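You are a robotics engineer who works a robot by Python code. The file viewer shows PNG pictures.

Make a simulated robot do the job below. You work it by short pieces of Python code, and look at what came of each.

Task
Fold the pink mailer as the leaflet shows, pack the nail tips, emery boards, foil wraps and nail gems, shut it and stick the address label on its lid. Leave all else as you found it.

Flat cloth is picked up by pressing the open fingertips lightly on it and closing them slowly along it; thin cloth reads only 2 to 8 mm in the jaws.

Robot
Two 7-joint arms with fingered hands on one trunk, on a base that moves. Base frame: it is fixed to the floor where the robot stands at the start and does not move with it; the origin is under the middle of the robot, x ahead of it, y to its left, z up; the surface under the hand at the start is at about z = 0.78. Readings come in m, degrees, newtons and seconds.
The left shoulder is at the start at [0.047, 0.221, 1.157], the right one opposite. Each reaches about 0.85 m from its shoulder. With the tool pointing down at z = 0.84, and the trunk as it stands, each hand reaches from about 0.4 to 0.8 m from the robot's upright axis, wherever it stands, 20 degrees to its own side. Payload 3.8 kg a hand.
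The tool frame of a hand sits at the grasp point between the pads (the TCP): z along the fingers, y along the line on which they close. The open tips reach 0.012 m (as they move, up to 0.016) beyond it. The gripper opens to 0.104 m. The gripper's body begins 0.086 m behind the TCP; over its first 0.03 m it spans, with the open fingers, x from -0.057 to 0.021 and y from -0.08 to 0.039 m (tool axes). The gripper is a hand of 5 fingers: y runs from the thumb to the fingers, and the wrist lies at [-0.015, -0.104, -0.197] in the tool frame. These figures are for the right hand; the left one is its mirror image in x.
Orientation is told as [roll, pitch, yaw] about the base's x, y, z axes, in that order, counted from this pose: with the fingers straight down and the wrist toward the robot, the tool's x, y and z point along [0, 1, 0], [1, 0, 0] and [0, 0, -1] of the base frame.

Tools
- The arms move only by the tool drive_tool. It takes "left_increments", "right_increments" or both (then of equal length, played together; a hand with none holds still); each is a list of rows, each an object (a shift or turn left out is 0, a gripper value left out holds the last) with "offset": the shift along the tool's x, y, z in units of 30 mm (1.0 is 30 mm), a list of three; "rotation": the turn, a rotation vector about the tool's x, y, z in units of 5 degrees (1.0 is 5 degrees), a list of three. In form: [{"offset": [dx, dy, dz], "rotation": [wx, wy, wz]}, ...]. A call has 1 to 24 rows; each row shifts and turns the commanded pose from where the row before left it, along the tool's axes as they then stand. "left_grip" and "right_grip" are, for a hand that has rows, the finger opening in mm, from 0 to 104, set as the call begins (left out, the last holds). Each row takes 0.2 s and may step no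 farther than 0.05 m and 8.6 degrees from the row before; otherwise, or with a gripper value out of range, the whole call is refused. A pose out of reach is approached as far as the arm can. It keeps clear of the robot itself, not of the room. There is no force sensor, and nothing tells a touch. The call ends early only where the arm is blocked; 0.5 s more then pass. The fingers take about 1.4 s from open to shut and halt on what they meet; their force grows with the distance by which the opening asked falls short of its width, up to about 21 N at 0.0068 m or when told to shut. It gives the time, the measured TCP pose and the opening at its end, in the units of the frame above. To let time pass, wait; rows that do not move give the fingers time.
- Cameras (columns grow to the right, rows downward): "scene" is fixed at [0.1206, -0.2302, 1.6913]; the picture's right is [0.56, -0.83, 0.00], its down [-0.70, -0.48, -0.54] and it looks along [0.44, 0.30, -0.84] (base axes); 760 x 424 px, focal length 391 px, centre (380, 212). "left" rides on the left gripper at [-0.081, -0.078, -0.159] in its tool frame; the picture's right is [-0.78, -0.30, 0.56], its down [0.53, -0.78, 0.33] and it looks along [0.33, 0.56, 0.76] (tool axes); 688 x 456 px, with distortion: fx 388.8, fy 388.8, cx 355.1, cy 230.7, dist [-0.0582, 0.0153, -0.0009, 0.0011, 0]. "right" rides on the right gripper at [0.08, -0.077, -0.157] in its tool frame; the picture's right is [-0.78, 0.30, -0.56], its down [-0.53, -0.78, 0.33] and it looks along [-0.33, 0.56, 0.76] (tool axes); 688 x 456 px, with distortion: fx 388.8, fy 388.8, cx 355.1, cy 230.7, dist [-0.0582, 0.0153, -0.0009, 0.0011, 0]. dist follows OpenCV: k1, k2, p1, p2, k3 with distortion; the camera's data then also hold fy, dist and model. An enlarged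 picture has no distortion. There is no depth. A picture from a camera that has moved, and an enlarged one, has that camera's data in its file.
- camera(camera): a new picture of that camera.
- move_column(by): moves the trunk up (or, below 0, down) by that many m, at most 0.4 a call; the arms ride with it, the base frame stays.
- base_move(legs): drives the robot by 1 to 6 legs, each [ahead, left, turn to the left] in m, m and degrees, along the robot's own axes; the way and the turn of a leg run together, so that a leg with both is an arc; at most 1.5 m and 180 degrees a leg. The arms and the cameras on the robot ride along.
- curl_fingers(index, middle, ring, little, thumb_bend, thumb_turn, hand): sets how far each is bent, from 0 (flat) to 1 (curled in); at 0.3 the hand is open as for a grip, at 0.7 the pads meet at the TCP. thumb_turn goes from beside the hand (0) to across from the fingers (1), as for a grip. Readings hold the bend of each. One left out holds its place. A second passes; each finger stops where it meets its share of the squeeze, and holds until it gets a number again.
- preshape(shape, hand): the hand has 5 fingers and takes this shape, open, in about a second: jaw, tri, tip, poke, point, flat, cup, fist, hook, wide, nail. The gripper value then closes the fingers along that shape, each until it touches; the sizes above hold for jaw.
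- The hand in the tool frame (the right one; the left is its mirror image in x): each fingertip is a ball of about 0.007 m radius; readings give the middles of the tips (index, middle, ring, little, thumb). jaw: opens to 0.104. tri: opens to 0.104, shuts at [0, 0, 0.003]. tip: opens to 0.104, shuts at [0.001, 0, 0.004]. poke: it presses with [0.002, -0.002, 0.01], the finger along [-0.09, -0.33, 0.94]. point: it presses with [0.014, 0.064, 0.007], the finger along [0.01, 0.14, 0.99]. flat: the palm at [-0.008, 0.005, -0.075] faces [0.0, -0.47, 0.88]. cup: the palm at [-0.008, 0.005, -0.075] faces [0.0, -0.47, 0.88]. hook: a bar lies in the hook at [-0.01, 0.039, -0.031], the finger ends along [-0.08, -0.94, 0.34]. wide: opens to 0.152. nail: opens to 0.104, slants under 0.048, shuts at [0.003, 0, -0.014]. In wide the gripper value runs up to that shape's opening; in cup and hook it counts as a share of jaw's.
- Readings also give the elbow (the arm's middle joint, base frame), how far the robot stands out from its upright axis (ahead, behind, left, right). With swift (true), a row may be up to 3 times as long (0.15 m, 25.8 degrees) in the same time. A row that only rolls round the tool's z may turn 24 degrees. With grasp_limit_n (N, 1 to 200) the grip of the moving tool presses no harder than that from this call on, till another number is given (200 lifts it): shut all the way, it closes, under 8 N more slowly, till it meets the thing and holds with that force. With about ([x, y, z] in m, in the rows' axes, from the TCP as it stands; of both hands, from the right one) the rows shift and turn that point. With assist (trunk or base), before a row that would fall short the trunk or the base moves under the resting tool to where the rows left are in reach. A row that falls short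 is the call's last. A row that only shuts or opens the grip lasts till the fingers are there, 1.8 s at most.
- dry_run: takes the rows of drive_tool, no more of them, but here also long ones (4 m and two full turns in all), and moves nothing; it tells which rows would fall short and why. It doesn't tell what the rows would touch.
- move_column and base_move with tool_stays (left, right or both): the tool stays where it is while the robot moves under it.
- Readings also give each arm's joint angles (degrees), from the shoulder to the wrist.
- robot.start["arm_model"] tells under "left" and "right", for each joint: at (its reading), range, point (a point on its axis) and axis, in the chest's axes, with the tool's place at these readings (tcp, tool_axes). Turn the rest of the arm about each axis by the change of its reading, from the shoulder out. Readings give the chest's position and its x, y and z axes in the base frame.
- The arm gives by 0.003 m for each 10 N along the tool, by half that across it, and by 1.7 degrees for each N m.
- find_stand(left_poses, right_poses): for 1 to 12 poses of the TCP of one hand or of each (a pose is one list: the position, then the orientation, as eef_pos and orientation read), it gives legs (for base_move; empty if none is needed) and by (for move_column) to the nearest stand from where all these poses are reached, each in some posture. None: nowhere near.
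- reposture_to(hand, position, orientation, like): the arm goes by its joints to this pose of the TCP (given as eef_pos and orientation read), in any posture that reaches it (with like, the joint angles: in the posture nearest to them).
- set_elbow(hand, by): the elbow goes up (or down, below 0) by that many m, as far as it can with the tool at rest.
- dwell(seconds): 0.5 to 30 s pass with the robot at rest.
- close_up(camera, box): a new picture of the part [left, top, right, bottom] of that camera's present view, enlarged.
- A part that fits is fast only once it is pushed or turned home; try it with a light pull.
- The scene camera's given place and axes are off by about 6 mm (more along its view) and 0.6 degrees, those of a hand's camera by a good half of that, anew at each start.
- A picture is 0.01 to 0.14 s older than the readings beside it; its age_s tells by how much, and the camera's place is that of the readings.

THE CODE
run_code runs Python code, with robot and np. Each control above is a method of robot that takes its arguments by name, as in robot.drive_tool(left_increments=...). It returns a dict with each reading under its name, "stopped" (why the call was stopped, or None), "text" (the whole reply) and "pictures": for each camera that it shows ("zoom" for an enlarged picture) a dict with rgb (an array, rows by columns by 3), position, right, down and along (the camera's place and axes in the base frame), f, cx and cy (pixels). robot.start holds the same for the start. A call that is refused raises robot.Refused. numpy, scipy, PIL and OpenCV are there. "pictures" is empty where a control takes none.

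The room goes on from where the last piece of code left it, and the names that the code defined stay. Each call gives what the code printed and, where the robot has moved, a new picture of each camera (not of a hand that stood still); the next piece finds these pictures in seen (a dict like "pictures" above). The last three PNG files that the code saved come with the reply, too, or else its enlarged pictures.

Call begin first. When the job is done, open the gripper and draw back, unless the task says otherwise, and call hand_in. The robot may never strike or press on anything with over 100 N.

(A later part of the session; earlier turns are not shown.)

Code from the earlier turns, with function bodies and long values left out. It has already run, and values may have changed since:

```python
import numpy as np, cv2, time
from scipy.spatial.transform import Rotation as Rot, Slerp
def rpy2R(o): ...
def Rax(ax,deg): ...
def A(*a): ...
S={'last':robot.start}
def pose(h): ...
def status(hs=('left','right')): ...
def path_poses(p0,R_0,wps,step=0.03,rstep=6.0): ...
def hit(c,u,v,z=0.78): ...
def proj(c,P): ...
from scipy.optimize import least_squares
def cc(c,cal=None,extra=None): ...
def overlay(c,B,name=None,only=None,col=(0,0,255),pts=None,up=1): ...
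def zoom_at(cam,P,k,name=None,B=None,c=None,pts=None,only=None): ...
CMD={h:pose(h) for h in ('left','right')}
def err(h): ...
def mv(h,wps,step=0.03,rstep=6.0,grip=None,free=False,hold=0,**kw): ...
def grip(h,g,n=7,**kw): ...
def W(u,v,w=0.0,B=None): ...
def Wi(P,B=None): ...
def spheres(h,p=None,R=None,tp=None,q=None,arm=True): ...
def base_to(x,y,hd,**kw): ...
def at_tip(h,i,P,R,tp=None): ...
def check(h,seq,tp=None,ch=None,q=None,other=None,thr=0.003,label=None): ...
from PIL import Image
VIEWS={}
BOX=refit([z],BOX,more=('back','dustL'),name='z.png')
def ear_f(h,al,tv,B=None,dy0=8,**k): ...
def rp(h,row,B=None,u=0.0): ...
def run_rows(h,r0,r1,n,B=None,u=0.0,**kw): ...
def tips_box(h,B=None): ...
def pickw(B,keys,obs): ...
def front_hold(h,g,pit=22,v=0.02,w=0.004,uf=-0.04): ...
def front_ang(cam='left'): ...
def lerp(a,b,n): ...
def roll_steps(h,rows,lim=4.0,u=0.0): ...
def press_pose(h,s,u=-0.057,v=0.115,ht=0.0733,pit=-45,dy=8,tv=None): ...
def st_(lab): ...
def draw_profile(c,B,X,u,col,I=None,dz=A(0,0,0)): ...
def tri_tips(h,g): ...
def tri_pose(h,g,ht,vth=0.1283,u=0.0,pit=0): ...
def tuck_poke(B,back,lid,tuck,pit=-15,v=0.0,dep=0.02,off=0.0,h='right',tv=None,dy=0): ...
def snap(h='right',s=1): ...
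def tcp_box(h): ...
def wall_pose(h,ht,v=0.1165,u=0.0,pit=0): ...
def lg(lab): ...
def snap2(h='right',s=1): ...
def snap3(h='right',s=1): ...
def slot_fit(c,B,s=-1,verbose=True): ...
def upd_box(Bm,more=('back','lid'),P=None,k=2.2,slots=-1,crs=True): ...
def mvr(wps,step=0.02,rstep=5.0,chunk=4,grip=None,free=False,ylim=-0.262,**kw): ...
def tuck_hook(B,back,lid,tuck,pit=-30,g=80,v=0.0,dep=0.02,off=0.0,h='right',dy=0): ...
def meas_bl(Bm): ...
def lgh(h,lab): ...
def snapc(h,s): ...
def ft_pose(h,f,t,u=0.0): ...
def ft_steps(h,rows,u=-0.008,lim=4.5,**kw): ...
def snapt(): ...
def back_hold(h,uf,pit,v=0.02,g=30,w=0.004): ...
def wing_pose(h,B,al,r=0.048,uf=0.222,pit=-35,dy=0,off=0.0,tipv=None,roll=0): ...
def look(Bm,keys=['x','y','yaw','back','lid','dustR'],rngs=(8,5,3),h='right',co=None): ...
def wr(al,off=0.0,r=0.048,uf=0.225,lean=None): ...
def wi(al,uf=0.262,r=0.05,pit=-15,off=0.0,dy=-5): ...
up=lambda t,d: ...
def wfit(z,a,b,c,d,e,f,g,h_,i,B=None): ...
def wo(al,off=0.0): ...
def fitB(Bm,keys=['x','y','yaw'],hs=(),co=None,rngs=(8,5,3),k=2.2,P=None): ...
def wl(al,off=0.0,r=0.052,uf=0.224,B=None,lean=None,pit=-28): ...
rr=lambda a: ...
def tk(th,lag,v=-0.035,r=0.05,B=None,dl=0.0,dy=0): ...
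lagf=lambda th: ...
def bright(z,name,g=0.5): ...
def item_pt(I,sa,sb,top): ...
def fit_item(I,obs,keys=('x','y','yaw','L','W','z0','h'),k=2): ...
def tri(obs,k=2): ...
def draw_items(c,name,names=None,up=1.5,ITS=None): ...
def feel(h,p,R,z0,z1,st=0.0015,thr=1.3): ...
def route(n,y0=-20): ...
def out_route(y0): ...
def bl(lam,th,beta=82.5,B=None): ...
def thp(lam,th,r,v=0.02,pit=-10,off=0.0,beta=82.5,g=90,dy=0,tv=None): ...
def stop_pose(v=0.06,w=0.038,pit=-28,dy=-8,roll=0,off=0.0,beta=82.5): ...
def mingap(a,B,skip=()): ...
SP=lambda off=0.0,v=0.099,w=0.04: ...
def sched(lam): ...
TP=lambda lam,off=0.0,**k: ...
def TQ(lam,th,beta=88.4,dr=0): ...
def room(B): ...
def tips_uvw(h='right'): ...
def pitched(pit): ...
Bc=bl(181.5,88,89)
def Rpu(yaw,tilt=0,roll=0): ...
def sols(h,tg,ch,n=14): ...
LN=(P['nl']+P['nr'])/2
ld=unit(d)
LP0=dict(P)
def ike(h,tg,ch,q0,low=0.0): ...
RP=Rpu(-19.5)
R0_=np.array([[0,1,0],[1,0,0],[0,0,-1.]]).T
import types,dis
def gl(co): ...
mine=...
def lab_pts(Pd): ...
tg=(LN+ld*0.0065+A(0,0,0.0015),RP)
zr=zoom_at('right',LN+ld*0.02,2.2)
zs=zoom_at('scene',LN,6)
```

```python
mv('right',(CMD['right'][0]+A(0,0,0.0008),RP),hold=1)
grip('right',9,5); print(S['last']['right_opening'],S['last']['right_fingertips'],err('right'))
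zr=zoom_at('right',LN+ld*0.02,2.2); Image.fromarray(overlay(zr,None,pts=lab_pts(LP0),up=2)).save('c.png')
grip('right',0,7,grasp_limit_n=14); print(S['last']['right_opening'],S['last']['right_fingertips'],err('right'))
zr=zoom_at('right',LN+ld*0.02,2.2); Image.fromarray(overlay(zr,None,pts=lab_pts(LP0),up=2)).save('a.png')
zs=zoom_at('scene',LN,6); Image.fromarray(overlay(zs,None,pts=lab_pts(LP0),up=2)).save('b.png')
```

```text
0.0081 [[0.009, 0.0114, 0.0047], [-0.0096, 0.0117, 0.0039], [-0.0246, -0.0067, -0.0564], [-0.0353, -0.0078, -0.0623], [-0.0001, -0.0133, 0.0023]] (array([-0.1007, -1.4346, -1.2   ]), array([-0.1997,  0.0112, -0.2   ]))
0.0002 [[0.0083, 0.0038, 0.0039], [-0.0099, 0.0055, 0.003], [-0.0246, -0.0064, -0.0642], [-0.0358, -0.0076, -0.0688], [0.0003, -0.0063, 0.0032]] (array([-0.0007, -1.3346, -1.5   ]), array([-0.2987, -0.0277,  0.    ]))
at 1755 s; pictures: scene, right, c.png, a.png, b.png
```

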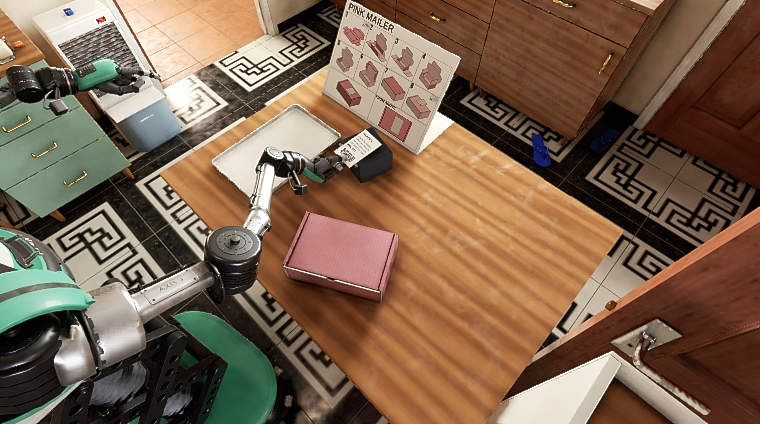

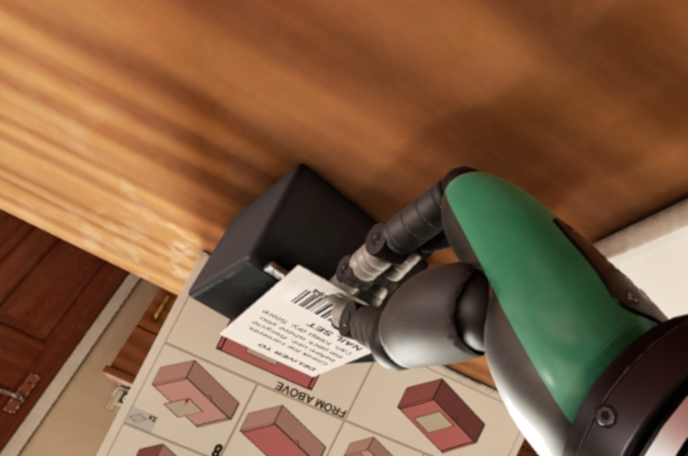

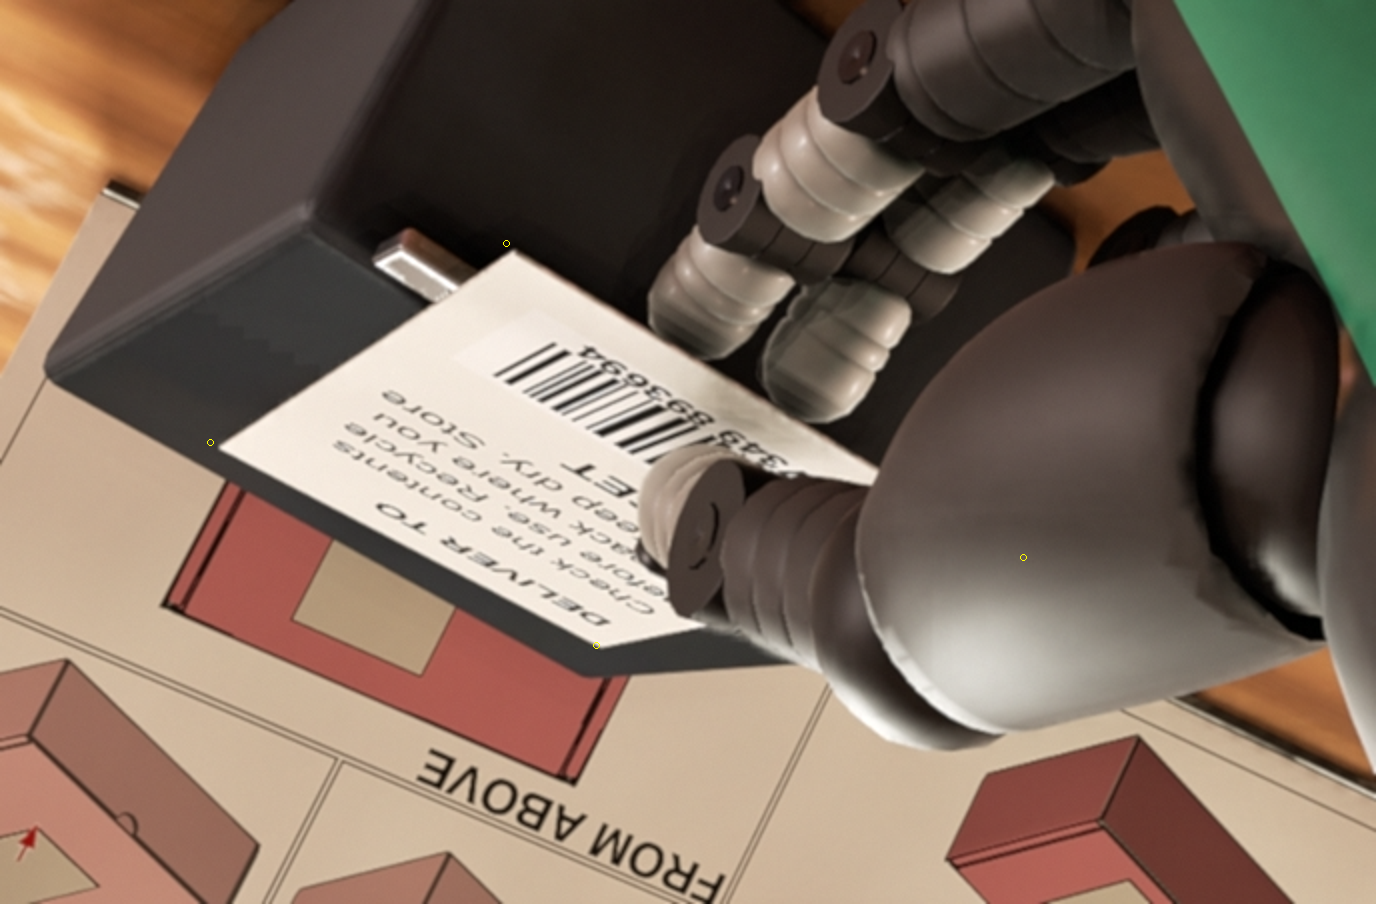

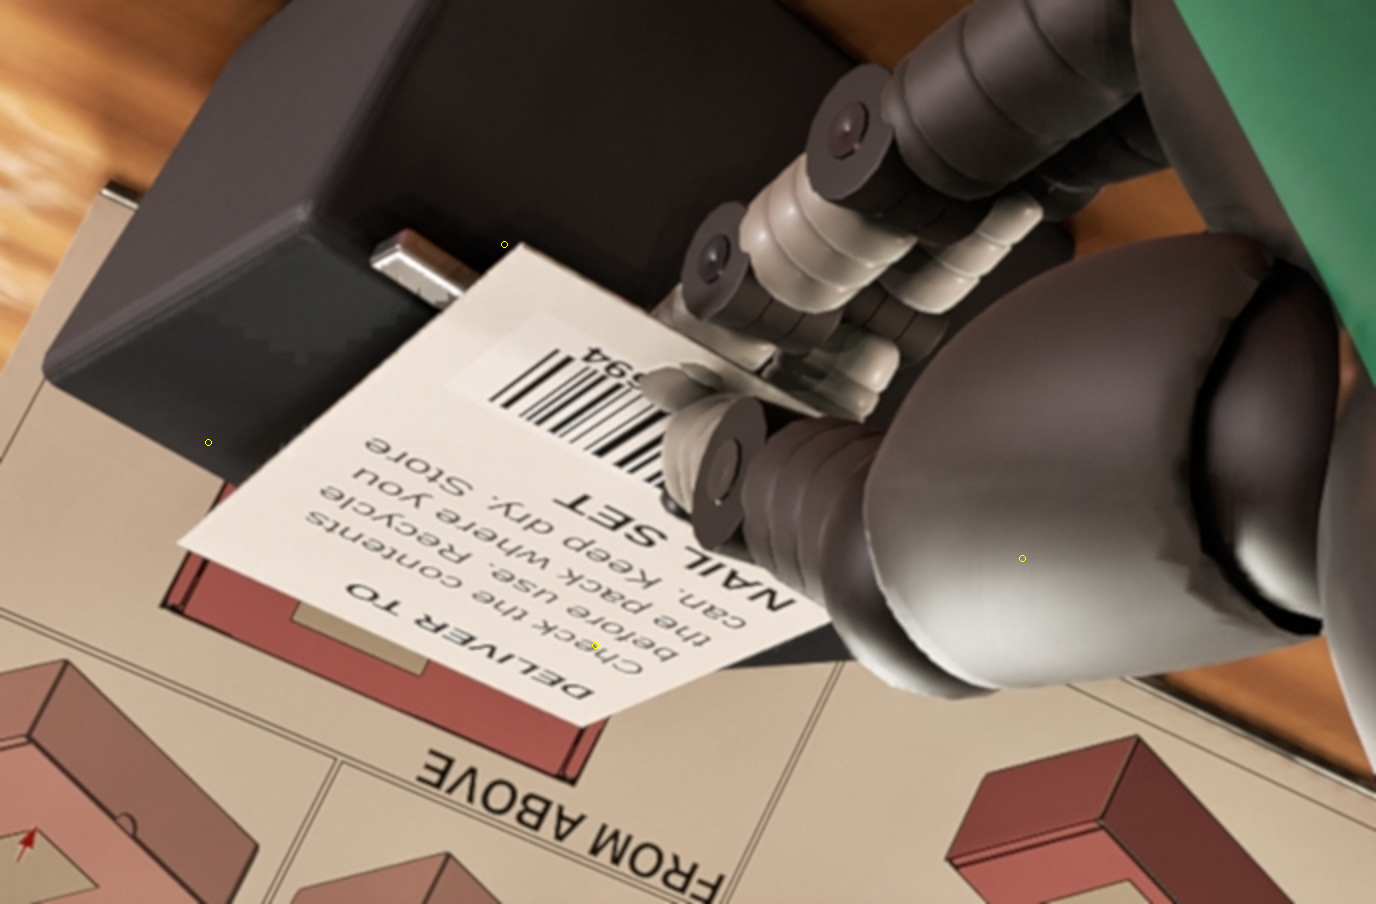

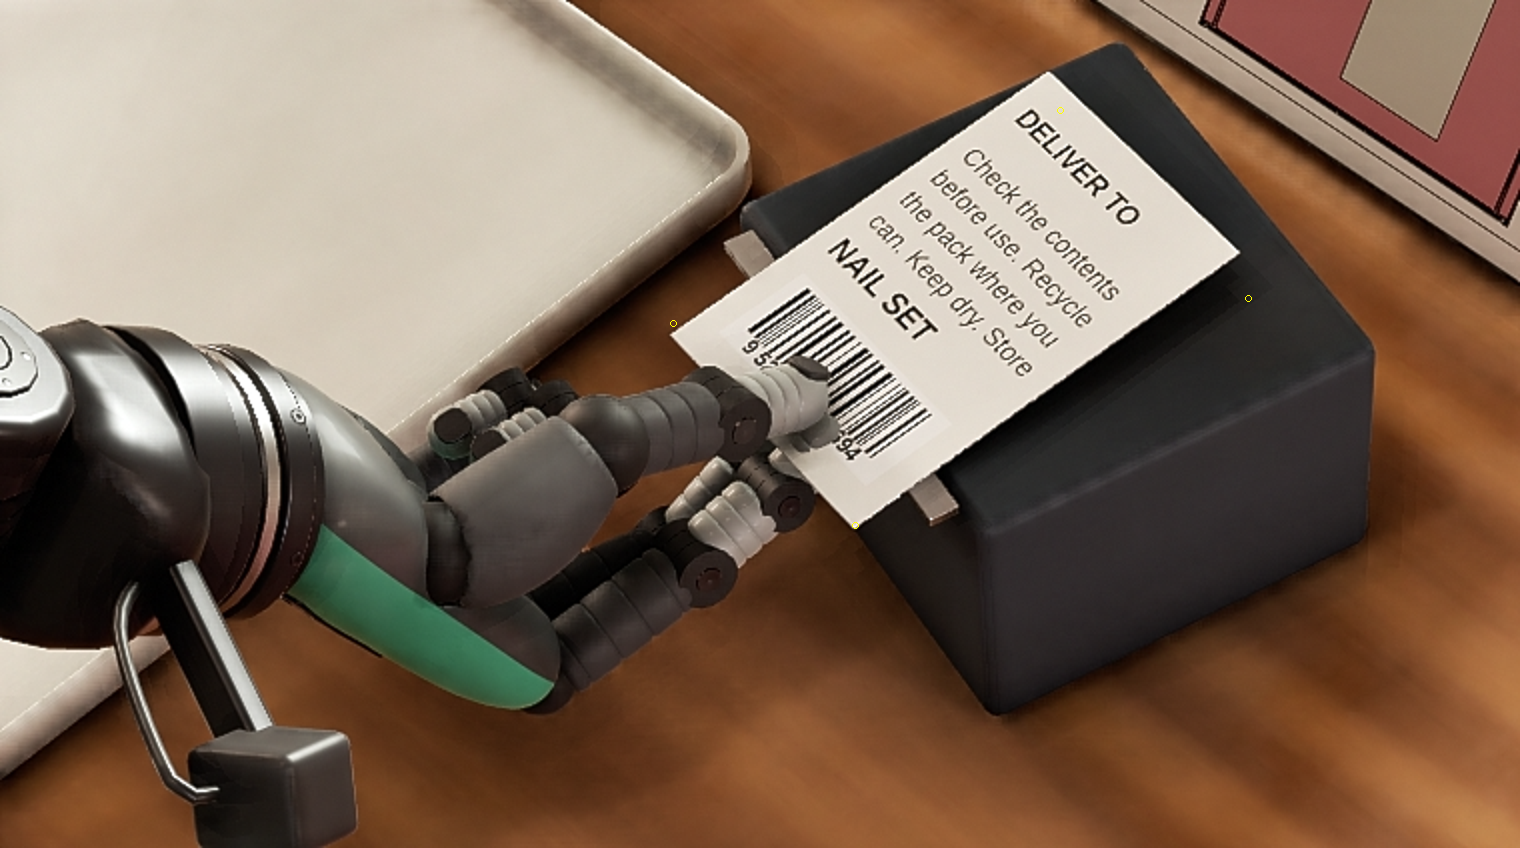

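```python
p_,R_=CMD['right']
mv('right',[(p_+A(0,0,0.012)-ld*0.002,R_),(p_+A(0,0,0.06)-ld*0.03,R_)],step=0.008,hold=2)
print(S['last']['right_opening'],S['last']['right_fingertips'],err('right'))
c_=pose('right')[0]+ld*0.04
zr=zoom_at('right',c_,1.8); Image.fromarray(overlay(zr,None,up=2)).save('a.png')
zs=zoom_at('scene',c_,6); Image.fromarray(overlay(zs,None,up=2)).save('b.png')
```

```text
0.0002 [[0.0083, 0.0038, 0.0039], [-0.0099, 0.0055, 0.003], [-0.025, -0.0039, -0.0669], [-0.0367, -0.0055, -0.0703], [0.0003, -0.0063, 0.0032]] (array([ 1.7907, -1.6281, -1.7   ]), array([-0.197 ,  0.0344,  0.    ]))
at 1757 s; pictures: scene, right, a.png, b.png
```

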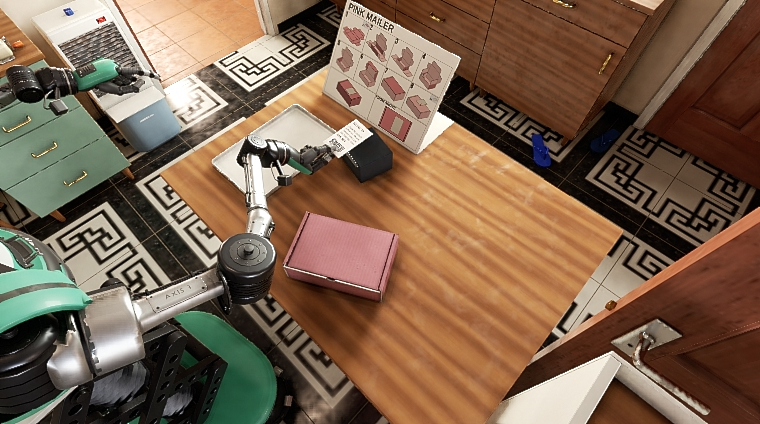

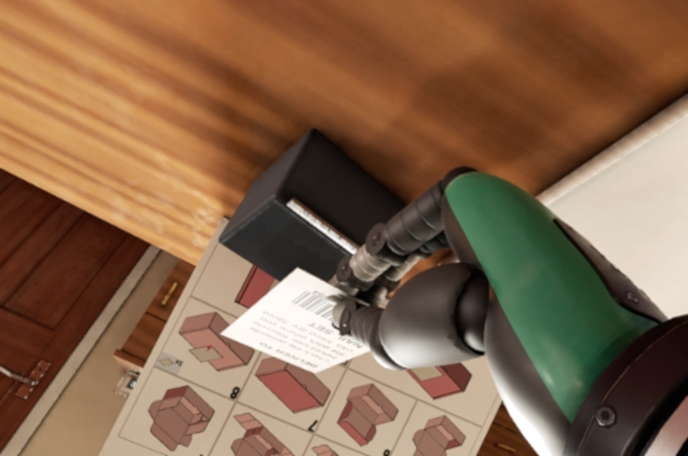

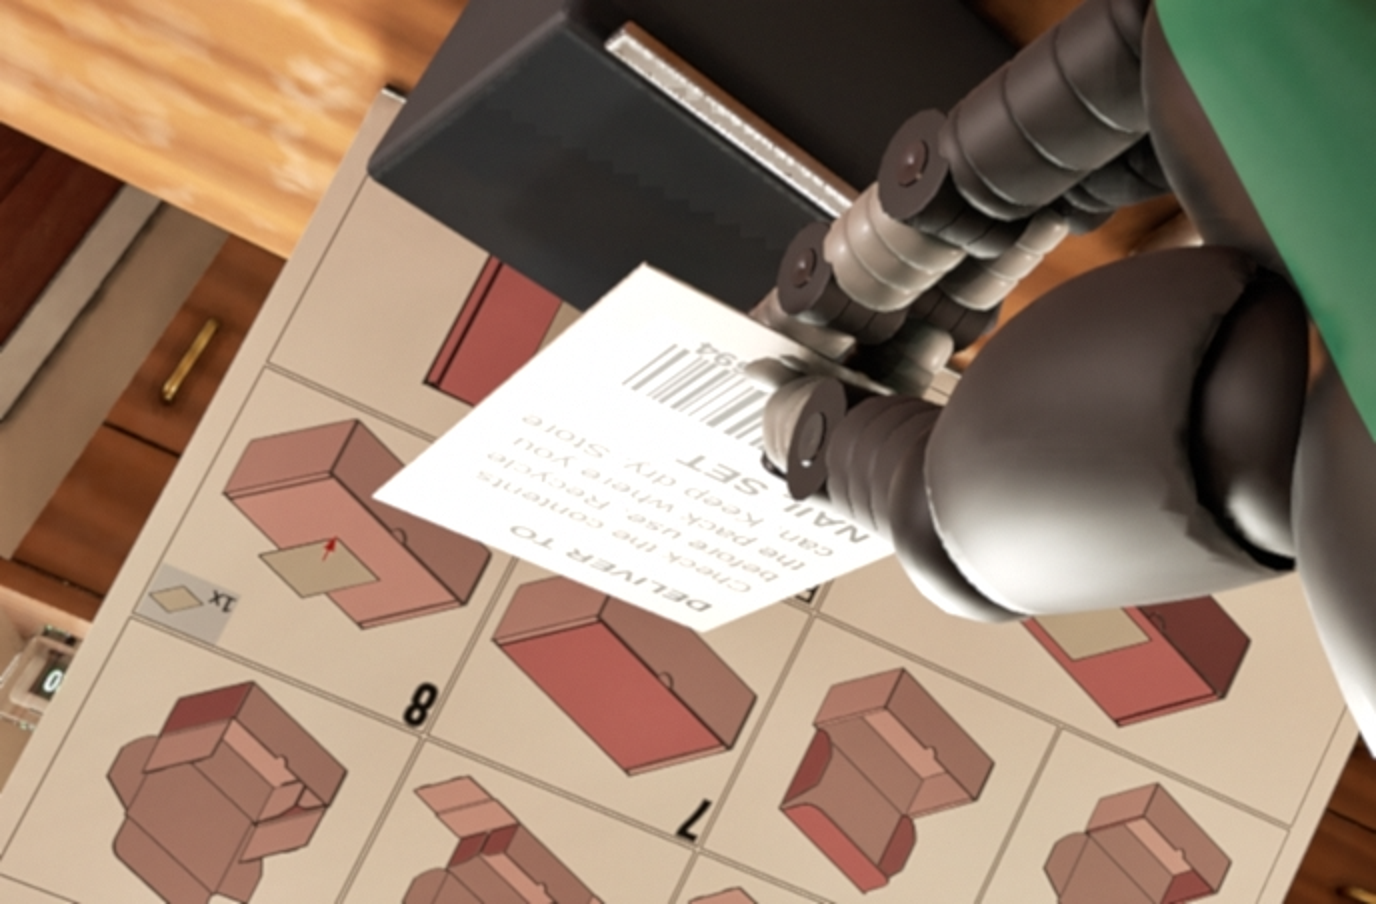

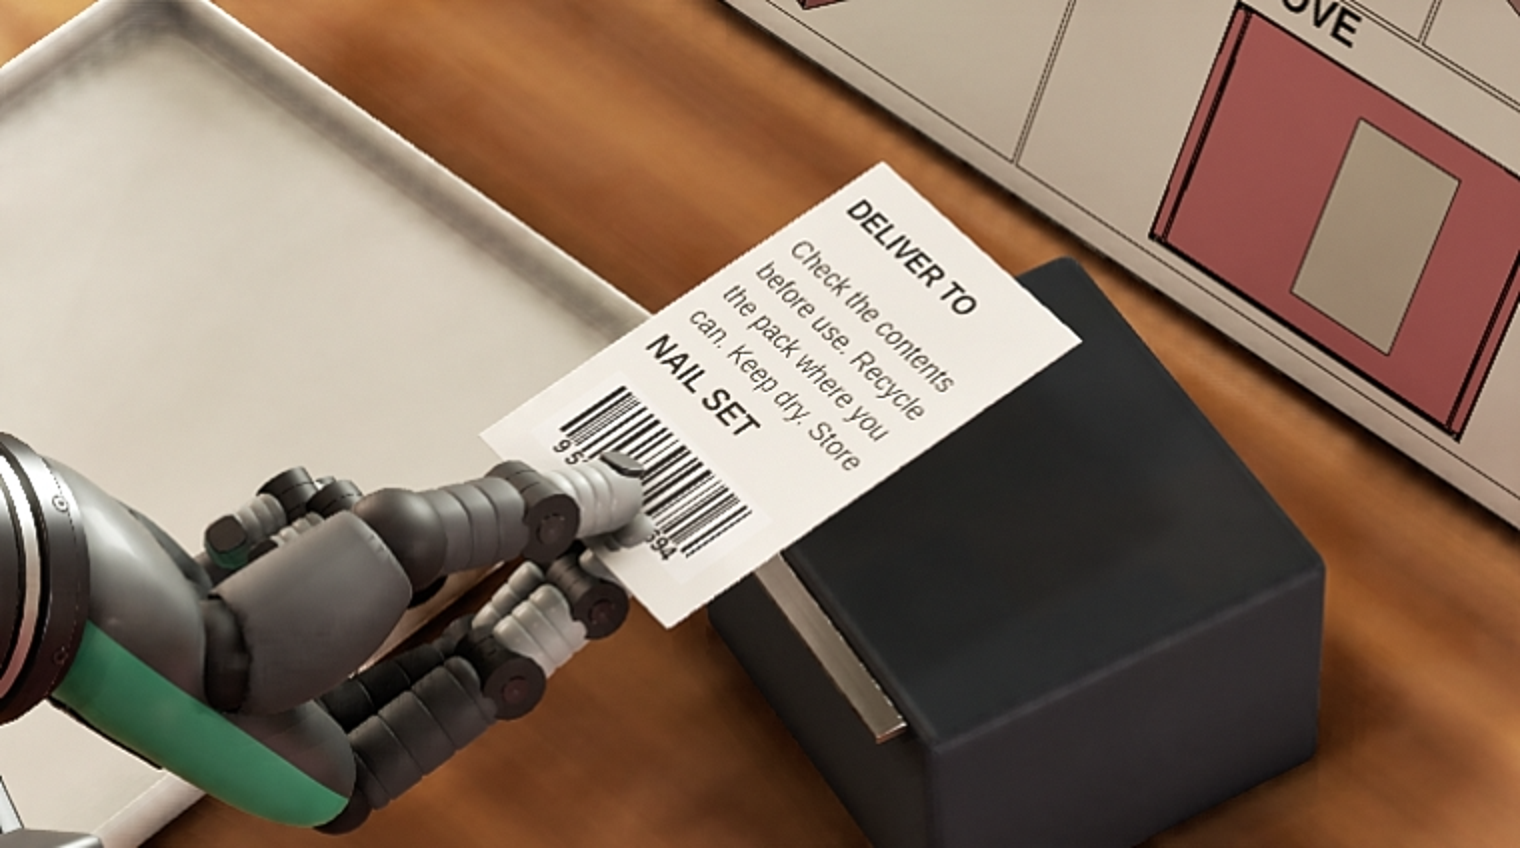

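```python
LH,LW=0.1134/2,0.0756/2
LCOR=dict(nl=A(-LH,LW,0),nr=A(-LH,-LW,0),fr=A(LH,-LW,0),fl=A(LH,LW,0))
def fit_label(obs,x0):
    def f_(x):
        Rl=Rot.from_rotvec(x[3:]).as_matrix()
        return np.concatenate([proj(cc(c),x[:3]+Rl@LCOR[n])[0]-A(px)/2 for c,dd in obs for n,px in dd.items()])
    s=least_squares(f_,x0,x_scale=[.001]*3+[.01]*3); Rl=Rot.from_rotvec(s.x[3:]).as_matrix()
    print('label',s.x[:3].round(4),'rpy',Rot.from_matrix(Rl).as_euler('xyz',degrees=True).round(1),'res',np.abs(s.fun).max().round(1))
    return s.x[:3],Rl
pL,RL=fit_label([(zr,dict(nr=(644,263),fr=(373,496),fl=(705,631))),(zs,dict(nl=(479,435),nr=(668,628),fr=(1082,341),fl=(883,162)))],np.r_[c_,0,0,-0.3])
ph,Rh=pose('right'); LinH=(Rh.T@(pL-ph),Rh.T@RL); print(LinH[0].round(4),LinH[1].round(3))
for t in S['last']['right_fingertips']: print((RL.T@(ph+Rh@A(t)-pL)).round(4))
p_,R_=CMD['right']
mv('right',(p_+A(0,0,0.05)-ld*0.04,R_),step=0.012)
base_to(-0.22,0.15,8)
status()
```

```text
label [0.6698 0.2422 0.9198] rpy [ -4.4  -8.1 -17.5] res 2.5
[-0.0039 -0.0057  0.047 ] [[-0.035 -0.997 -0.068]
 [-0.14   0.072 -0.988]
 [ 0.99  -0.025 -0.142]]
[-0.0444 -0.0104 -0.0041]
[-0.0449  0.0079 -0.0044]
[-0.1123  0.024   0.0158]
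[-0.115   0.0356  0.0187]
[-0.0434 -0.0032  0.0065]
[-0.2178, 0.1496, 7.6] None
left [0.2424, 0.5361, 1.0093] [0.1, -30.0, -7.4] open 0.0958 point J [-14.2, 63.4, 18.3, 124.1, 54.1, -35.2, 13.9] elb [-0.2644, 0.6353, 1.078]
right [0.4562, 0.104, 0.9648] [112.1, 89.9, -80.0] open 0.0002 tri J [73.3, 25.7, -82.8, 85.7, 17.6, -79.1, -93.6] elb [0.1109, -0.131, 1.1024]
t 1762.2 stopped None base [-0.2178, 0.1496, 7.6] chest [-0.2241, 0.1503, 1.2018]
at 1762 s; pictures: scene, right, left
```

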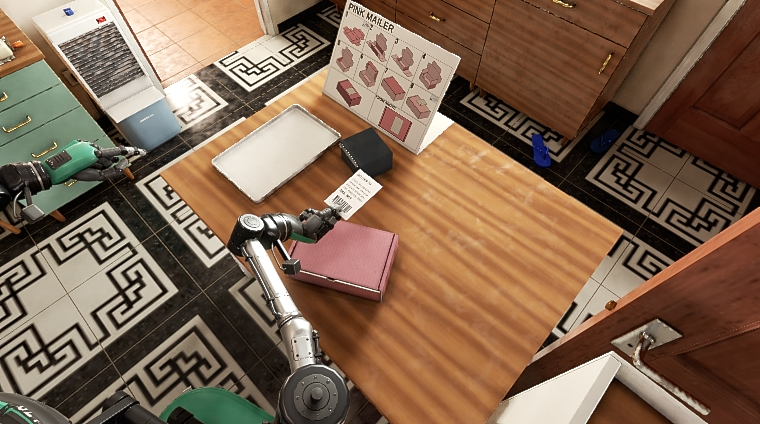

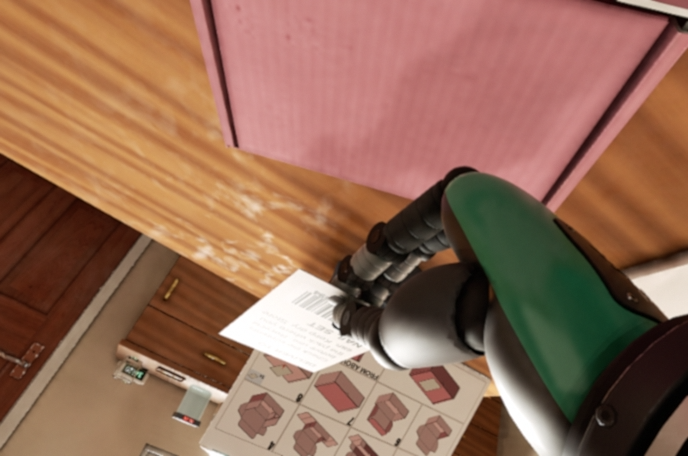

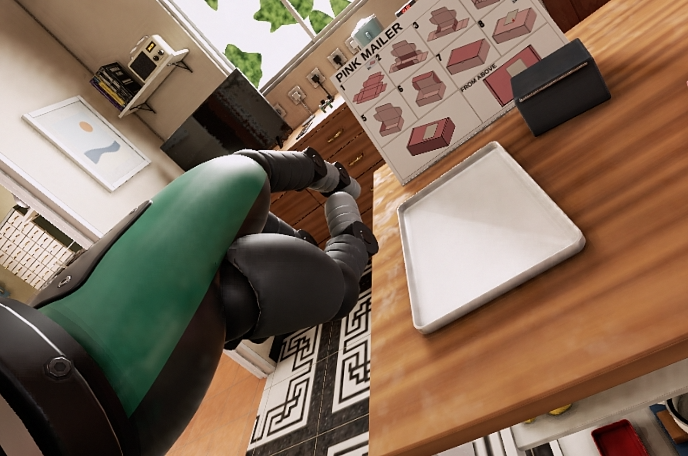

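```python
print(BOX); Bc=bl(181.5,88,89)
Image.fromarray(overlay(VIEWS['S_box'],Bc,only=['lid','spineL','spineR','front'],up=2)).save('a.png')
kk=cc(VIEWS['S_box'])
for n,px,w_ in [('BL',(497,97),0.072),('BR',(1198,268),0.072),('FR',(1060,737),0.0675),('FL',(310,537),0.0675)]:
    print(n,Wi(hit(kk,px[0]/2,px[1]/2,BOX['z']+w_)).round(4))
def lab_pose(th,du=0,dv=0,dw=0,dyaw=0):
    Rl=Rax('z',BOX['yaw']+dyaw)@Rax('y',th); far=W(LH+du,-0.0195+dv,0.0718+dw)
    return far-Rl@A(LH,0,0),Rl
def hand_for(lp):
    Rh=lp[1]@LinH[1].T; return lp[0]-Rh@LinH[0],Rh
for th in (14,16,18,20,22):
    check('right',[(th,hand_for(lab_pose(th)),Bc)],thr=0.015)
```

```text
{'x': 0.422, 'y': 0.0803, 'z': 0.7835, 'yaw': 18.4, 'scale': np.float64(1.0023729707538986), 'front': 90, 'back': 82.5, 'lid': 1.1541021767543422, 'tuck': 66.45688370550506, 'fearL': 90, 'bearL': 90, 'dustL': 89.5130142104855, 'sideL': 90, 'innerL': 100, 'fearR': 90, 'bearR': 90, 'dustR': 89, 'sideR': 90, 'innerR': 95, 'spineL': 80, 'spineR': 85, 'roll': 0, 'pitch': 0}
BL [0.0712 0.1068 0.072 ]
BR [ 0.0733 -0.1115  0.072 ]
FR [-0.0745 -0.1127  0.0675]
FL [-0.0765  0.1053  0.0675]
14 [  69.   52.  -82.  102.   50.  -58. -128.]  elb [ 0.06 -0.25  1.11]  [] ['front:middle2(out) -1', 'lid:middle2(out) 2', 'tuck:middle2(out) 2']
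16 [  69.   51.  -80.  101.   52.  -60. -130.]  elb [ 0.06 -0.25  1.11]  [] ['front:middle2(out) 3', 'lid:middle2(out) 6', 'tuck:middle2(out) 6']
18 [  69.   50.  -78.  100.   55.  -63. -133.]  elb [ 0.06 -0.24  1.11]  [] ['front:middle2(out) 8', 'lid:middle2(out) 10', 'tuck:middle2(out) 11']
20 [  69.   49.  -76.   99.   57.  -66. -134.]  elb [ 0.06 -0.24  1.11]  [] ['front:middle1(out) 12', 'lid:middle2(out) 15']
22 [  69.   48.  -75.   97.   59.  -69. -136.]  elb [ 0.07 -0.23  1.11]  [] []
at 1762 s; pictures: a.png
```

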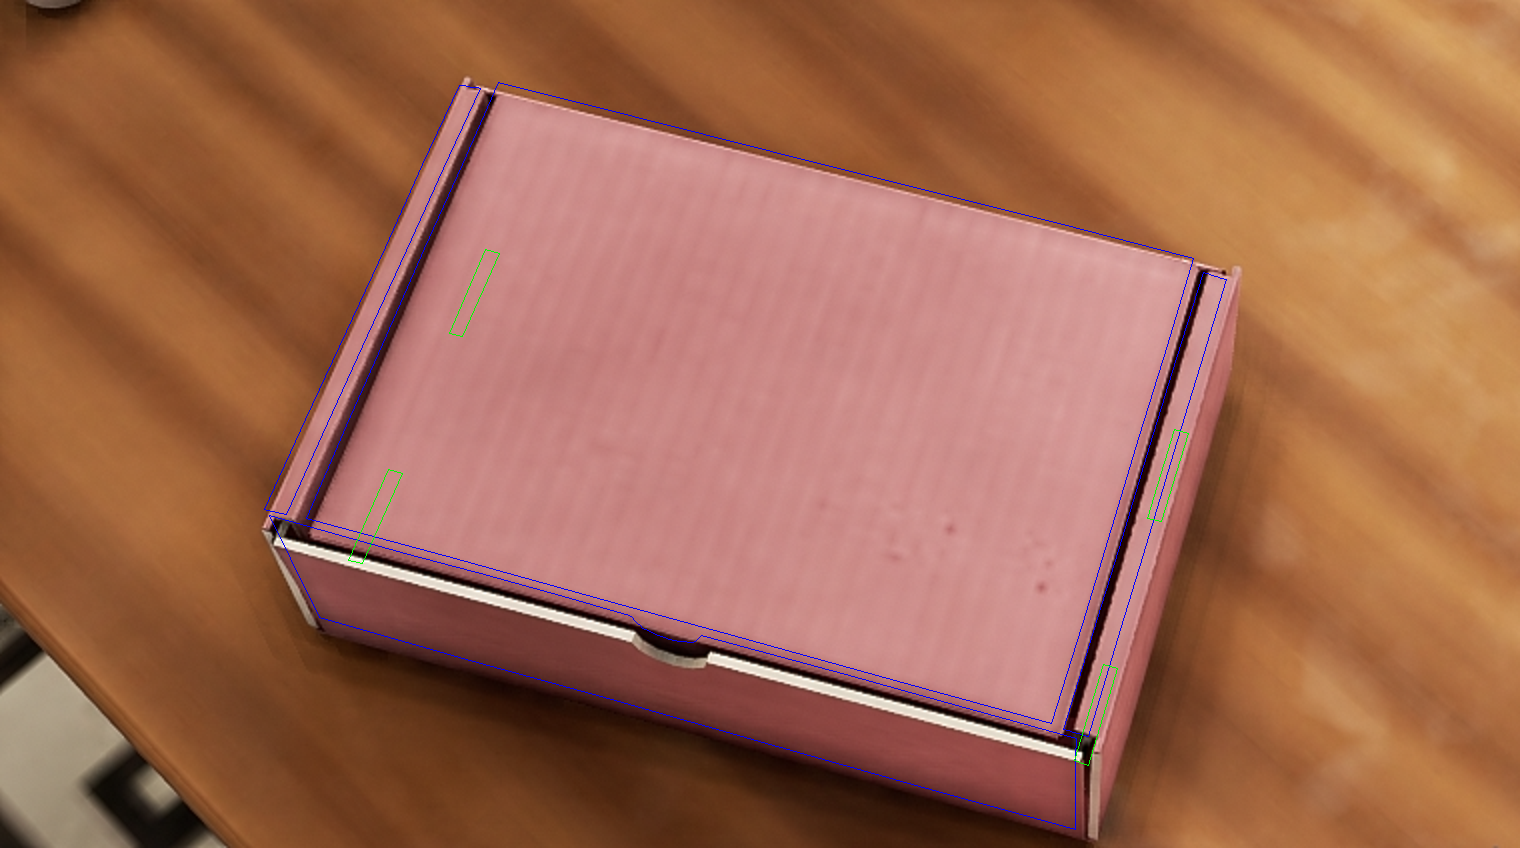

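```python
c_=W(-0.0036,-0.003,0); BOX['x'],BOX['y'],BOX['yaw']=float(c_[0]),float(c_[1]),18.9
Bc=bl(181.5,88,89)
for n,px,w_ in [('BL',(497,97),0.072),('BR',(1198,268),0.072),('FR',(1060,737),0.0675),('FL',(310,537),0.0675)]:
    print(n,Wi(hit(kk,px[0]/2,px[1]/2,BOX['z']+w_)).round(4))
t1=hand_for(lab_pose(12,dw=0.06)); t2=hand_for(lab_pose(18,dw=0.025))
seq=path_poses(*CMD['right'],[t1,t2],0.02,6)
check('right',[(i,t,Bc) for i,t in enumerate(seq)],thr=0.02)
mvr([t1,t2],step=0.015,rstep=4,chunk=5)
status(('right',)); print(err('right'))
```

```text
BL [0.0757 0.1092 0.072 ]
BR [ 0.076  -0.1092  0.072 ]
FR [-0.0719 -0.109   0.0675]
FL [-0.072   0.1089  0.0675]
0 [ 73.  32. -82.  92.  22. -77. -98.]  elb [ 0.11 -0.16  1.1 ]  [] []
1 [  73.   37.  -81.   97.   27.  -74. -103.]  elb [ 0.1  -0.18  1.11]  [] []
2 [  73.   42.  -81.  102.   33.  -70. -108.]  elb [ 0.09 -0.21  1.11]  [] []
3 [  73.   47.  -80.  105.   39.  -67. -114.]  elb [ 0.07 -0.23  1.12]  [] []
4 [  73.   51.  -80.  107.   46.  -64. -121.]  elb [ 0.06 -0.25  1.13]  [] []
5 [  73.   56.  -79.  108.   53.  -62. -129.]  elb [ 0.05 -0.26  1.13]  [] []
6 [  73.   54.  -79.  106.   56.  -63. -131.]  elb [ 0.05 -0.26  1.13]  [] []
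7 [  73.   52.  -80.  103.   58.  -64. -133.]  elb [ 0.06 -0.25  1.13]  [] []
elbow min y -0.2562 [0.0609, -0.2508, 1.1255]
right [0.3863, 0.0416, 0.9128] [-6.5, 63.8, -170.1] open 0.0002 tri J [72.5, 51.9, -79.6, 102.8, 57.4, -64.3, -132.8] elb [0.0609, -0.2508, 1.1255]
t 1765.9 stopped None base [-0.2178, 0.1496, 7.5] chest [-0.2243, 0.1508, 1.2028]
(array([-0.4363, -0.4069, -0.4045]), array([-0.1939, -0.205 , -0.0658]))
at 1766 s; pictures: scene, right
```

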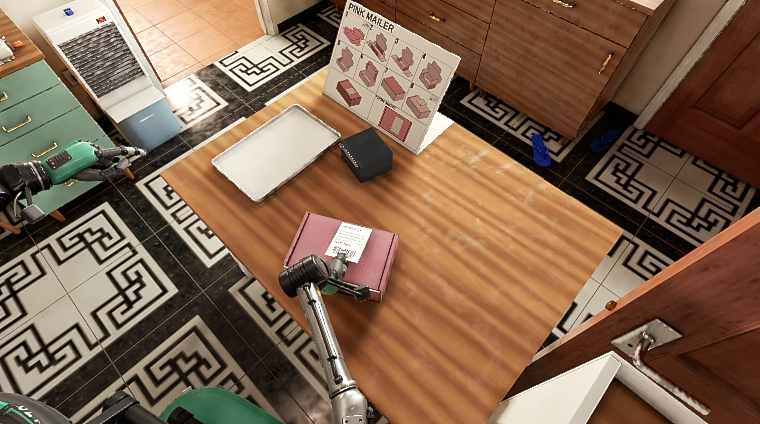

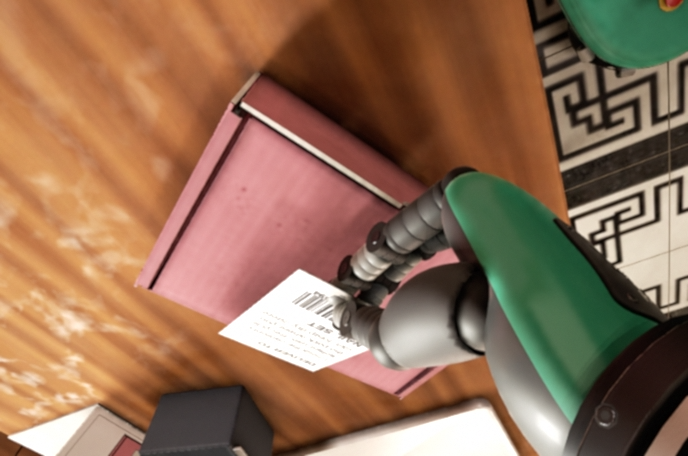

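```python
print(S['last']['left_fingertips'])
oth=spheres('right')
def Lt(u,v,w,R): return at_tip('left',0,W(u,v,w),R)
for yaw,pit in [(-45,-15),(-60,-15),(-60,-25),(-75,-15)]:
    RLh=rpy2R([0,pit,yaw])
    check('left',[((yaw,pit),Lt(0.045,-0.0195,0.072+0.011,RLh),Bc)],other=oth,thr=0.02)
    t=Lt(0.045,-0.0195,0.083,RLh); print('  cam',(t[0]+t[1]@A(-0.081,-0.078,-0.159)).round(3))
```

```text
[[-0.0136, 0.0619, -0.0002], [0.0093, -0.0067, -0.0564], [0.0256, -0.0096, -0.0627], [0.0368, -0.0101, -0.0666], [-0.0182, 0.0307, -0.0269]]
(-45, -15) [ 54. -10. -28.  43.  43. -46. -38.]  elb [0.03 0.34 1.03] (0.048, 'thumb2', 'middle3') [] ['lid:index3(out) 5']
  cam [0.296 0.149 0.984]
(-60, -15) [-65. 146.  47.  98.  68.   3.  27.] UNREACH 0.185 12.1 elb [0.01 0.55 1.27] (0.062, 'thumb2', 'middle3') [] ['lid:index3(out) 5']
  cam [0.322 0.191 0.984]
(-60, -25) [ 68. -13. -26.  11.  85. -45. -86.] UNREACH 0.008 2.0 elb [0.06 0.33 1.09] (0.067, 'thumb2', 'middle3') [] ['back:ring2(in) 15', 'lid:index3(out) 5']
  cam [0.313 0.207 0.951]
(-75, -15) [-65. 146.  47.  95.  23.   9.  63.] UNREACH 0.197 19.0 elb [0.01 0.55 1.27] (0.073, 'index1', 'thumb3') [] ['lid:index3(out) 5']
  cam [0.358 0.225 0.984]
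at 1766 s; pictures: none, as the robot has not moved
```

```python
RLh=rpy2R([0,-15,-45])
w1=(A(0.40,0.32,1.0),rpy2R([0,-20,-30])); w2=Lt(0.045,0.05,0.125,RLh)
seq=path_poses(*CMD['left'],[w1,w2],0.05,10)
check('left',[(i,t,Bc) for i,t in enumerate(seq)],other=oth,thr=0.02)
mv('left',[w1,w2],hold=2)
status()
c_=W(0.0,-0.0195,0.10)
zr=zoom_at('right',c_,1.6); zl=zoom_at('left',c_,1.6); zs=zoom_at('scene',W(0,0,0.08),5)
def cur_label():
    ph,Rh=pose('right'); return ph+Rh@LinH[0],Rh@LinH[1]
def lpts(lp): return np.array([lp[0]+lp[1]@LCOR[n] for n in ('nl','nr','fr','fl')])
lidc=lambda: np.array([W(0.076,0.109,0.072),W(0.076,-0.109,0.072),W(-0.072,-0.109,0.0675),W(-0.072,0.109,0.0675)])
pp=np.vstack([lpts(cur_label()),lidc()])
for z_,n_ in ((zr,'a.png'),(zl,'b.png'),(zs,'c.png')): Image.fromarray(overlay(z_,None,pts=pp,up=2)).save(n_)
```

```text
0 [  4.  62.   2. 121.  53. -40.  13.]  elb [-0.22  0.63  1.06] (0.392, 'cam', 'drum') [] []
1 [ 19.  55. -10. 117.  52. -46.   9.]  elb [-0.18  0.62  1.04] (0.36, 'cam', 'drum') [] []
2 [ 29.  48. -19. 112.  51. -51.   6.]  elb [-0.14  0.6   1.03] (0.328, 'thumb2', 'palm') [] []
3 [ 37.  42. -25. 106.  51. -54.   2.]  elb [-0.1   0.58  1.02] (0.294, 'thumb2', 'palm') [] []
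4 [ 45.  35. -30.  99.  52. -56.  -2.]  elb [-0.06  0.55  1.02] (0.262, 'thumb2', 'palm') [] []
5 [ 51.  28. -34.  90.  53. -58.  -6.]  elb [-0.02  0.52  1.03] (0.234, 'thumb2', 'palm') [] []
6 [ 51.  24. -37.  85.  53. -56.  -9.]  elb [-0.02  0.51  1.03] (0.197, 'thumb2', 'little2') [] []
7 [ 52.  20. -39.  80.  54. -54. -14.]  elb [-0.01  0.49  1.02] (0.162, 'thumb2', 'little2') [] []
8 [ 53.  15. -42.  74.  55. -52. -18.]  elb [0.   0.46 1.02] (0.125, 'index3', 'middle3') [] []
9 [ 54.  10. -44.  65.  57. -50. -24.]  elb [0.01 0.44 1.03] (0.092, 'index3', 'middle3') [] []
left [0.4114, 0.1901, 0.891] [0.4, -15.0, -45.3] open 0.0958 point J [55.9, 12.2, -48.0, 66.4, 59.5, -48.4, -22.5] elb [0.0155, 0.4467, 1.033]
right [0.3862, 0.0417, 0.9132] [-6.5, 63.8, -170.0] open 0.0002 tri J [72.5, 52.0, -79.6, 102.9, 57.5, -64.3, -132.8] elb [0.0609, -0.2508, 1.1255]
t 1769.6 stopped None base [-0.2178, 0.1496, 7.5] chest [-0.2241, 0.1495, 1.2041]
at 1770 s; pictures: scene, left, a.png, b.png, c.png
```

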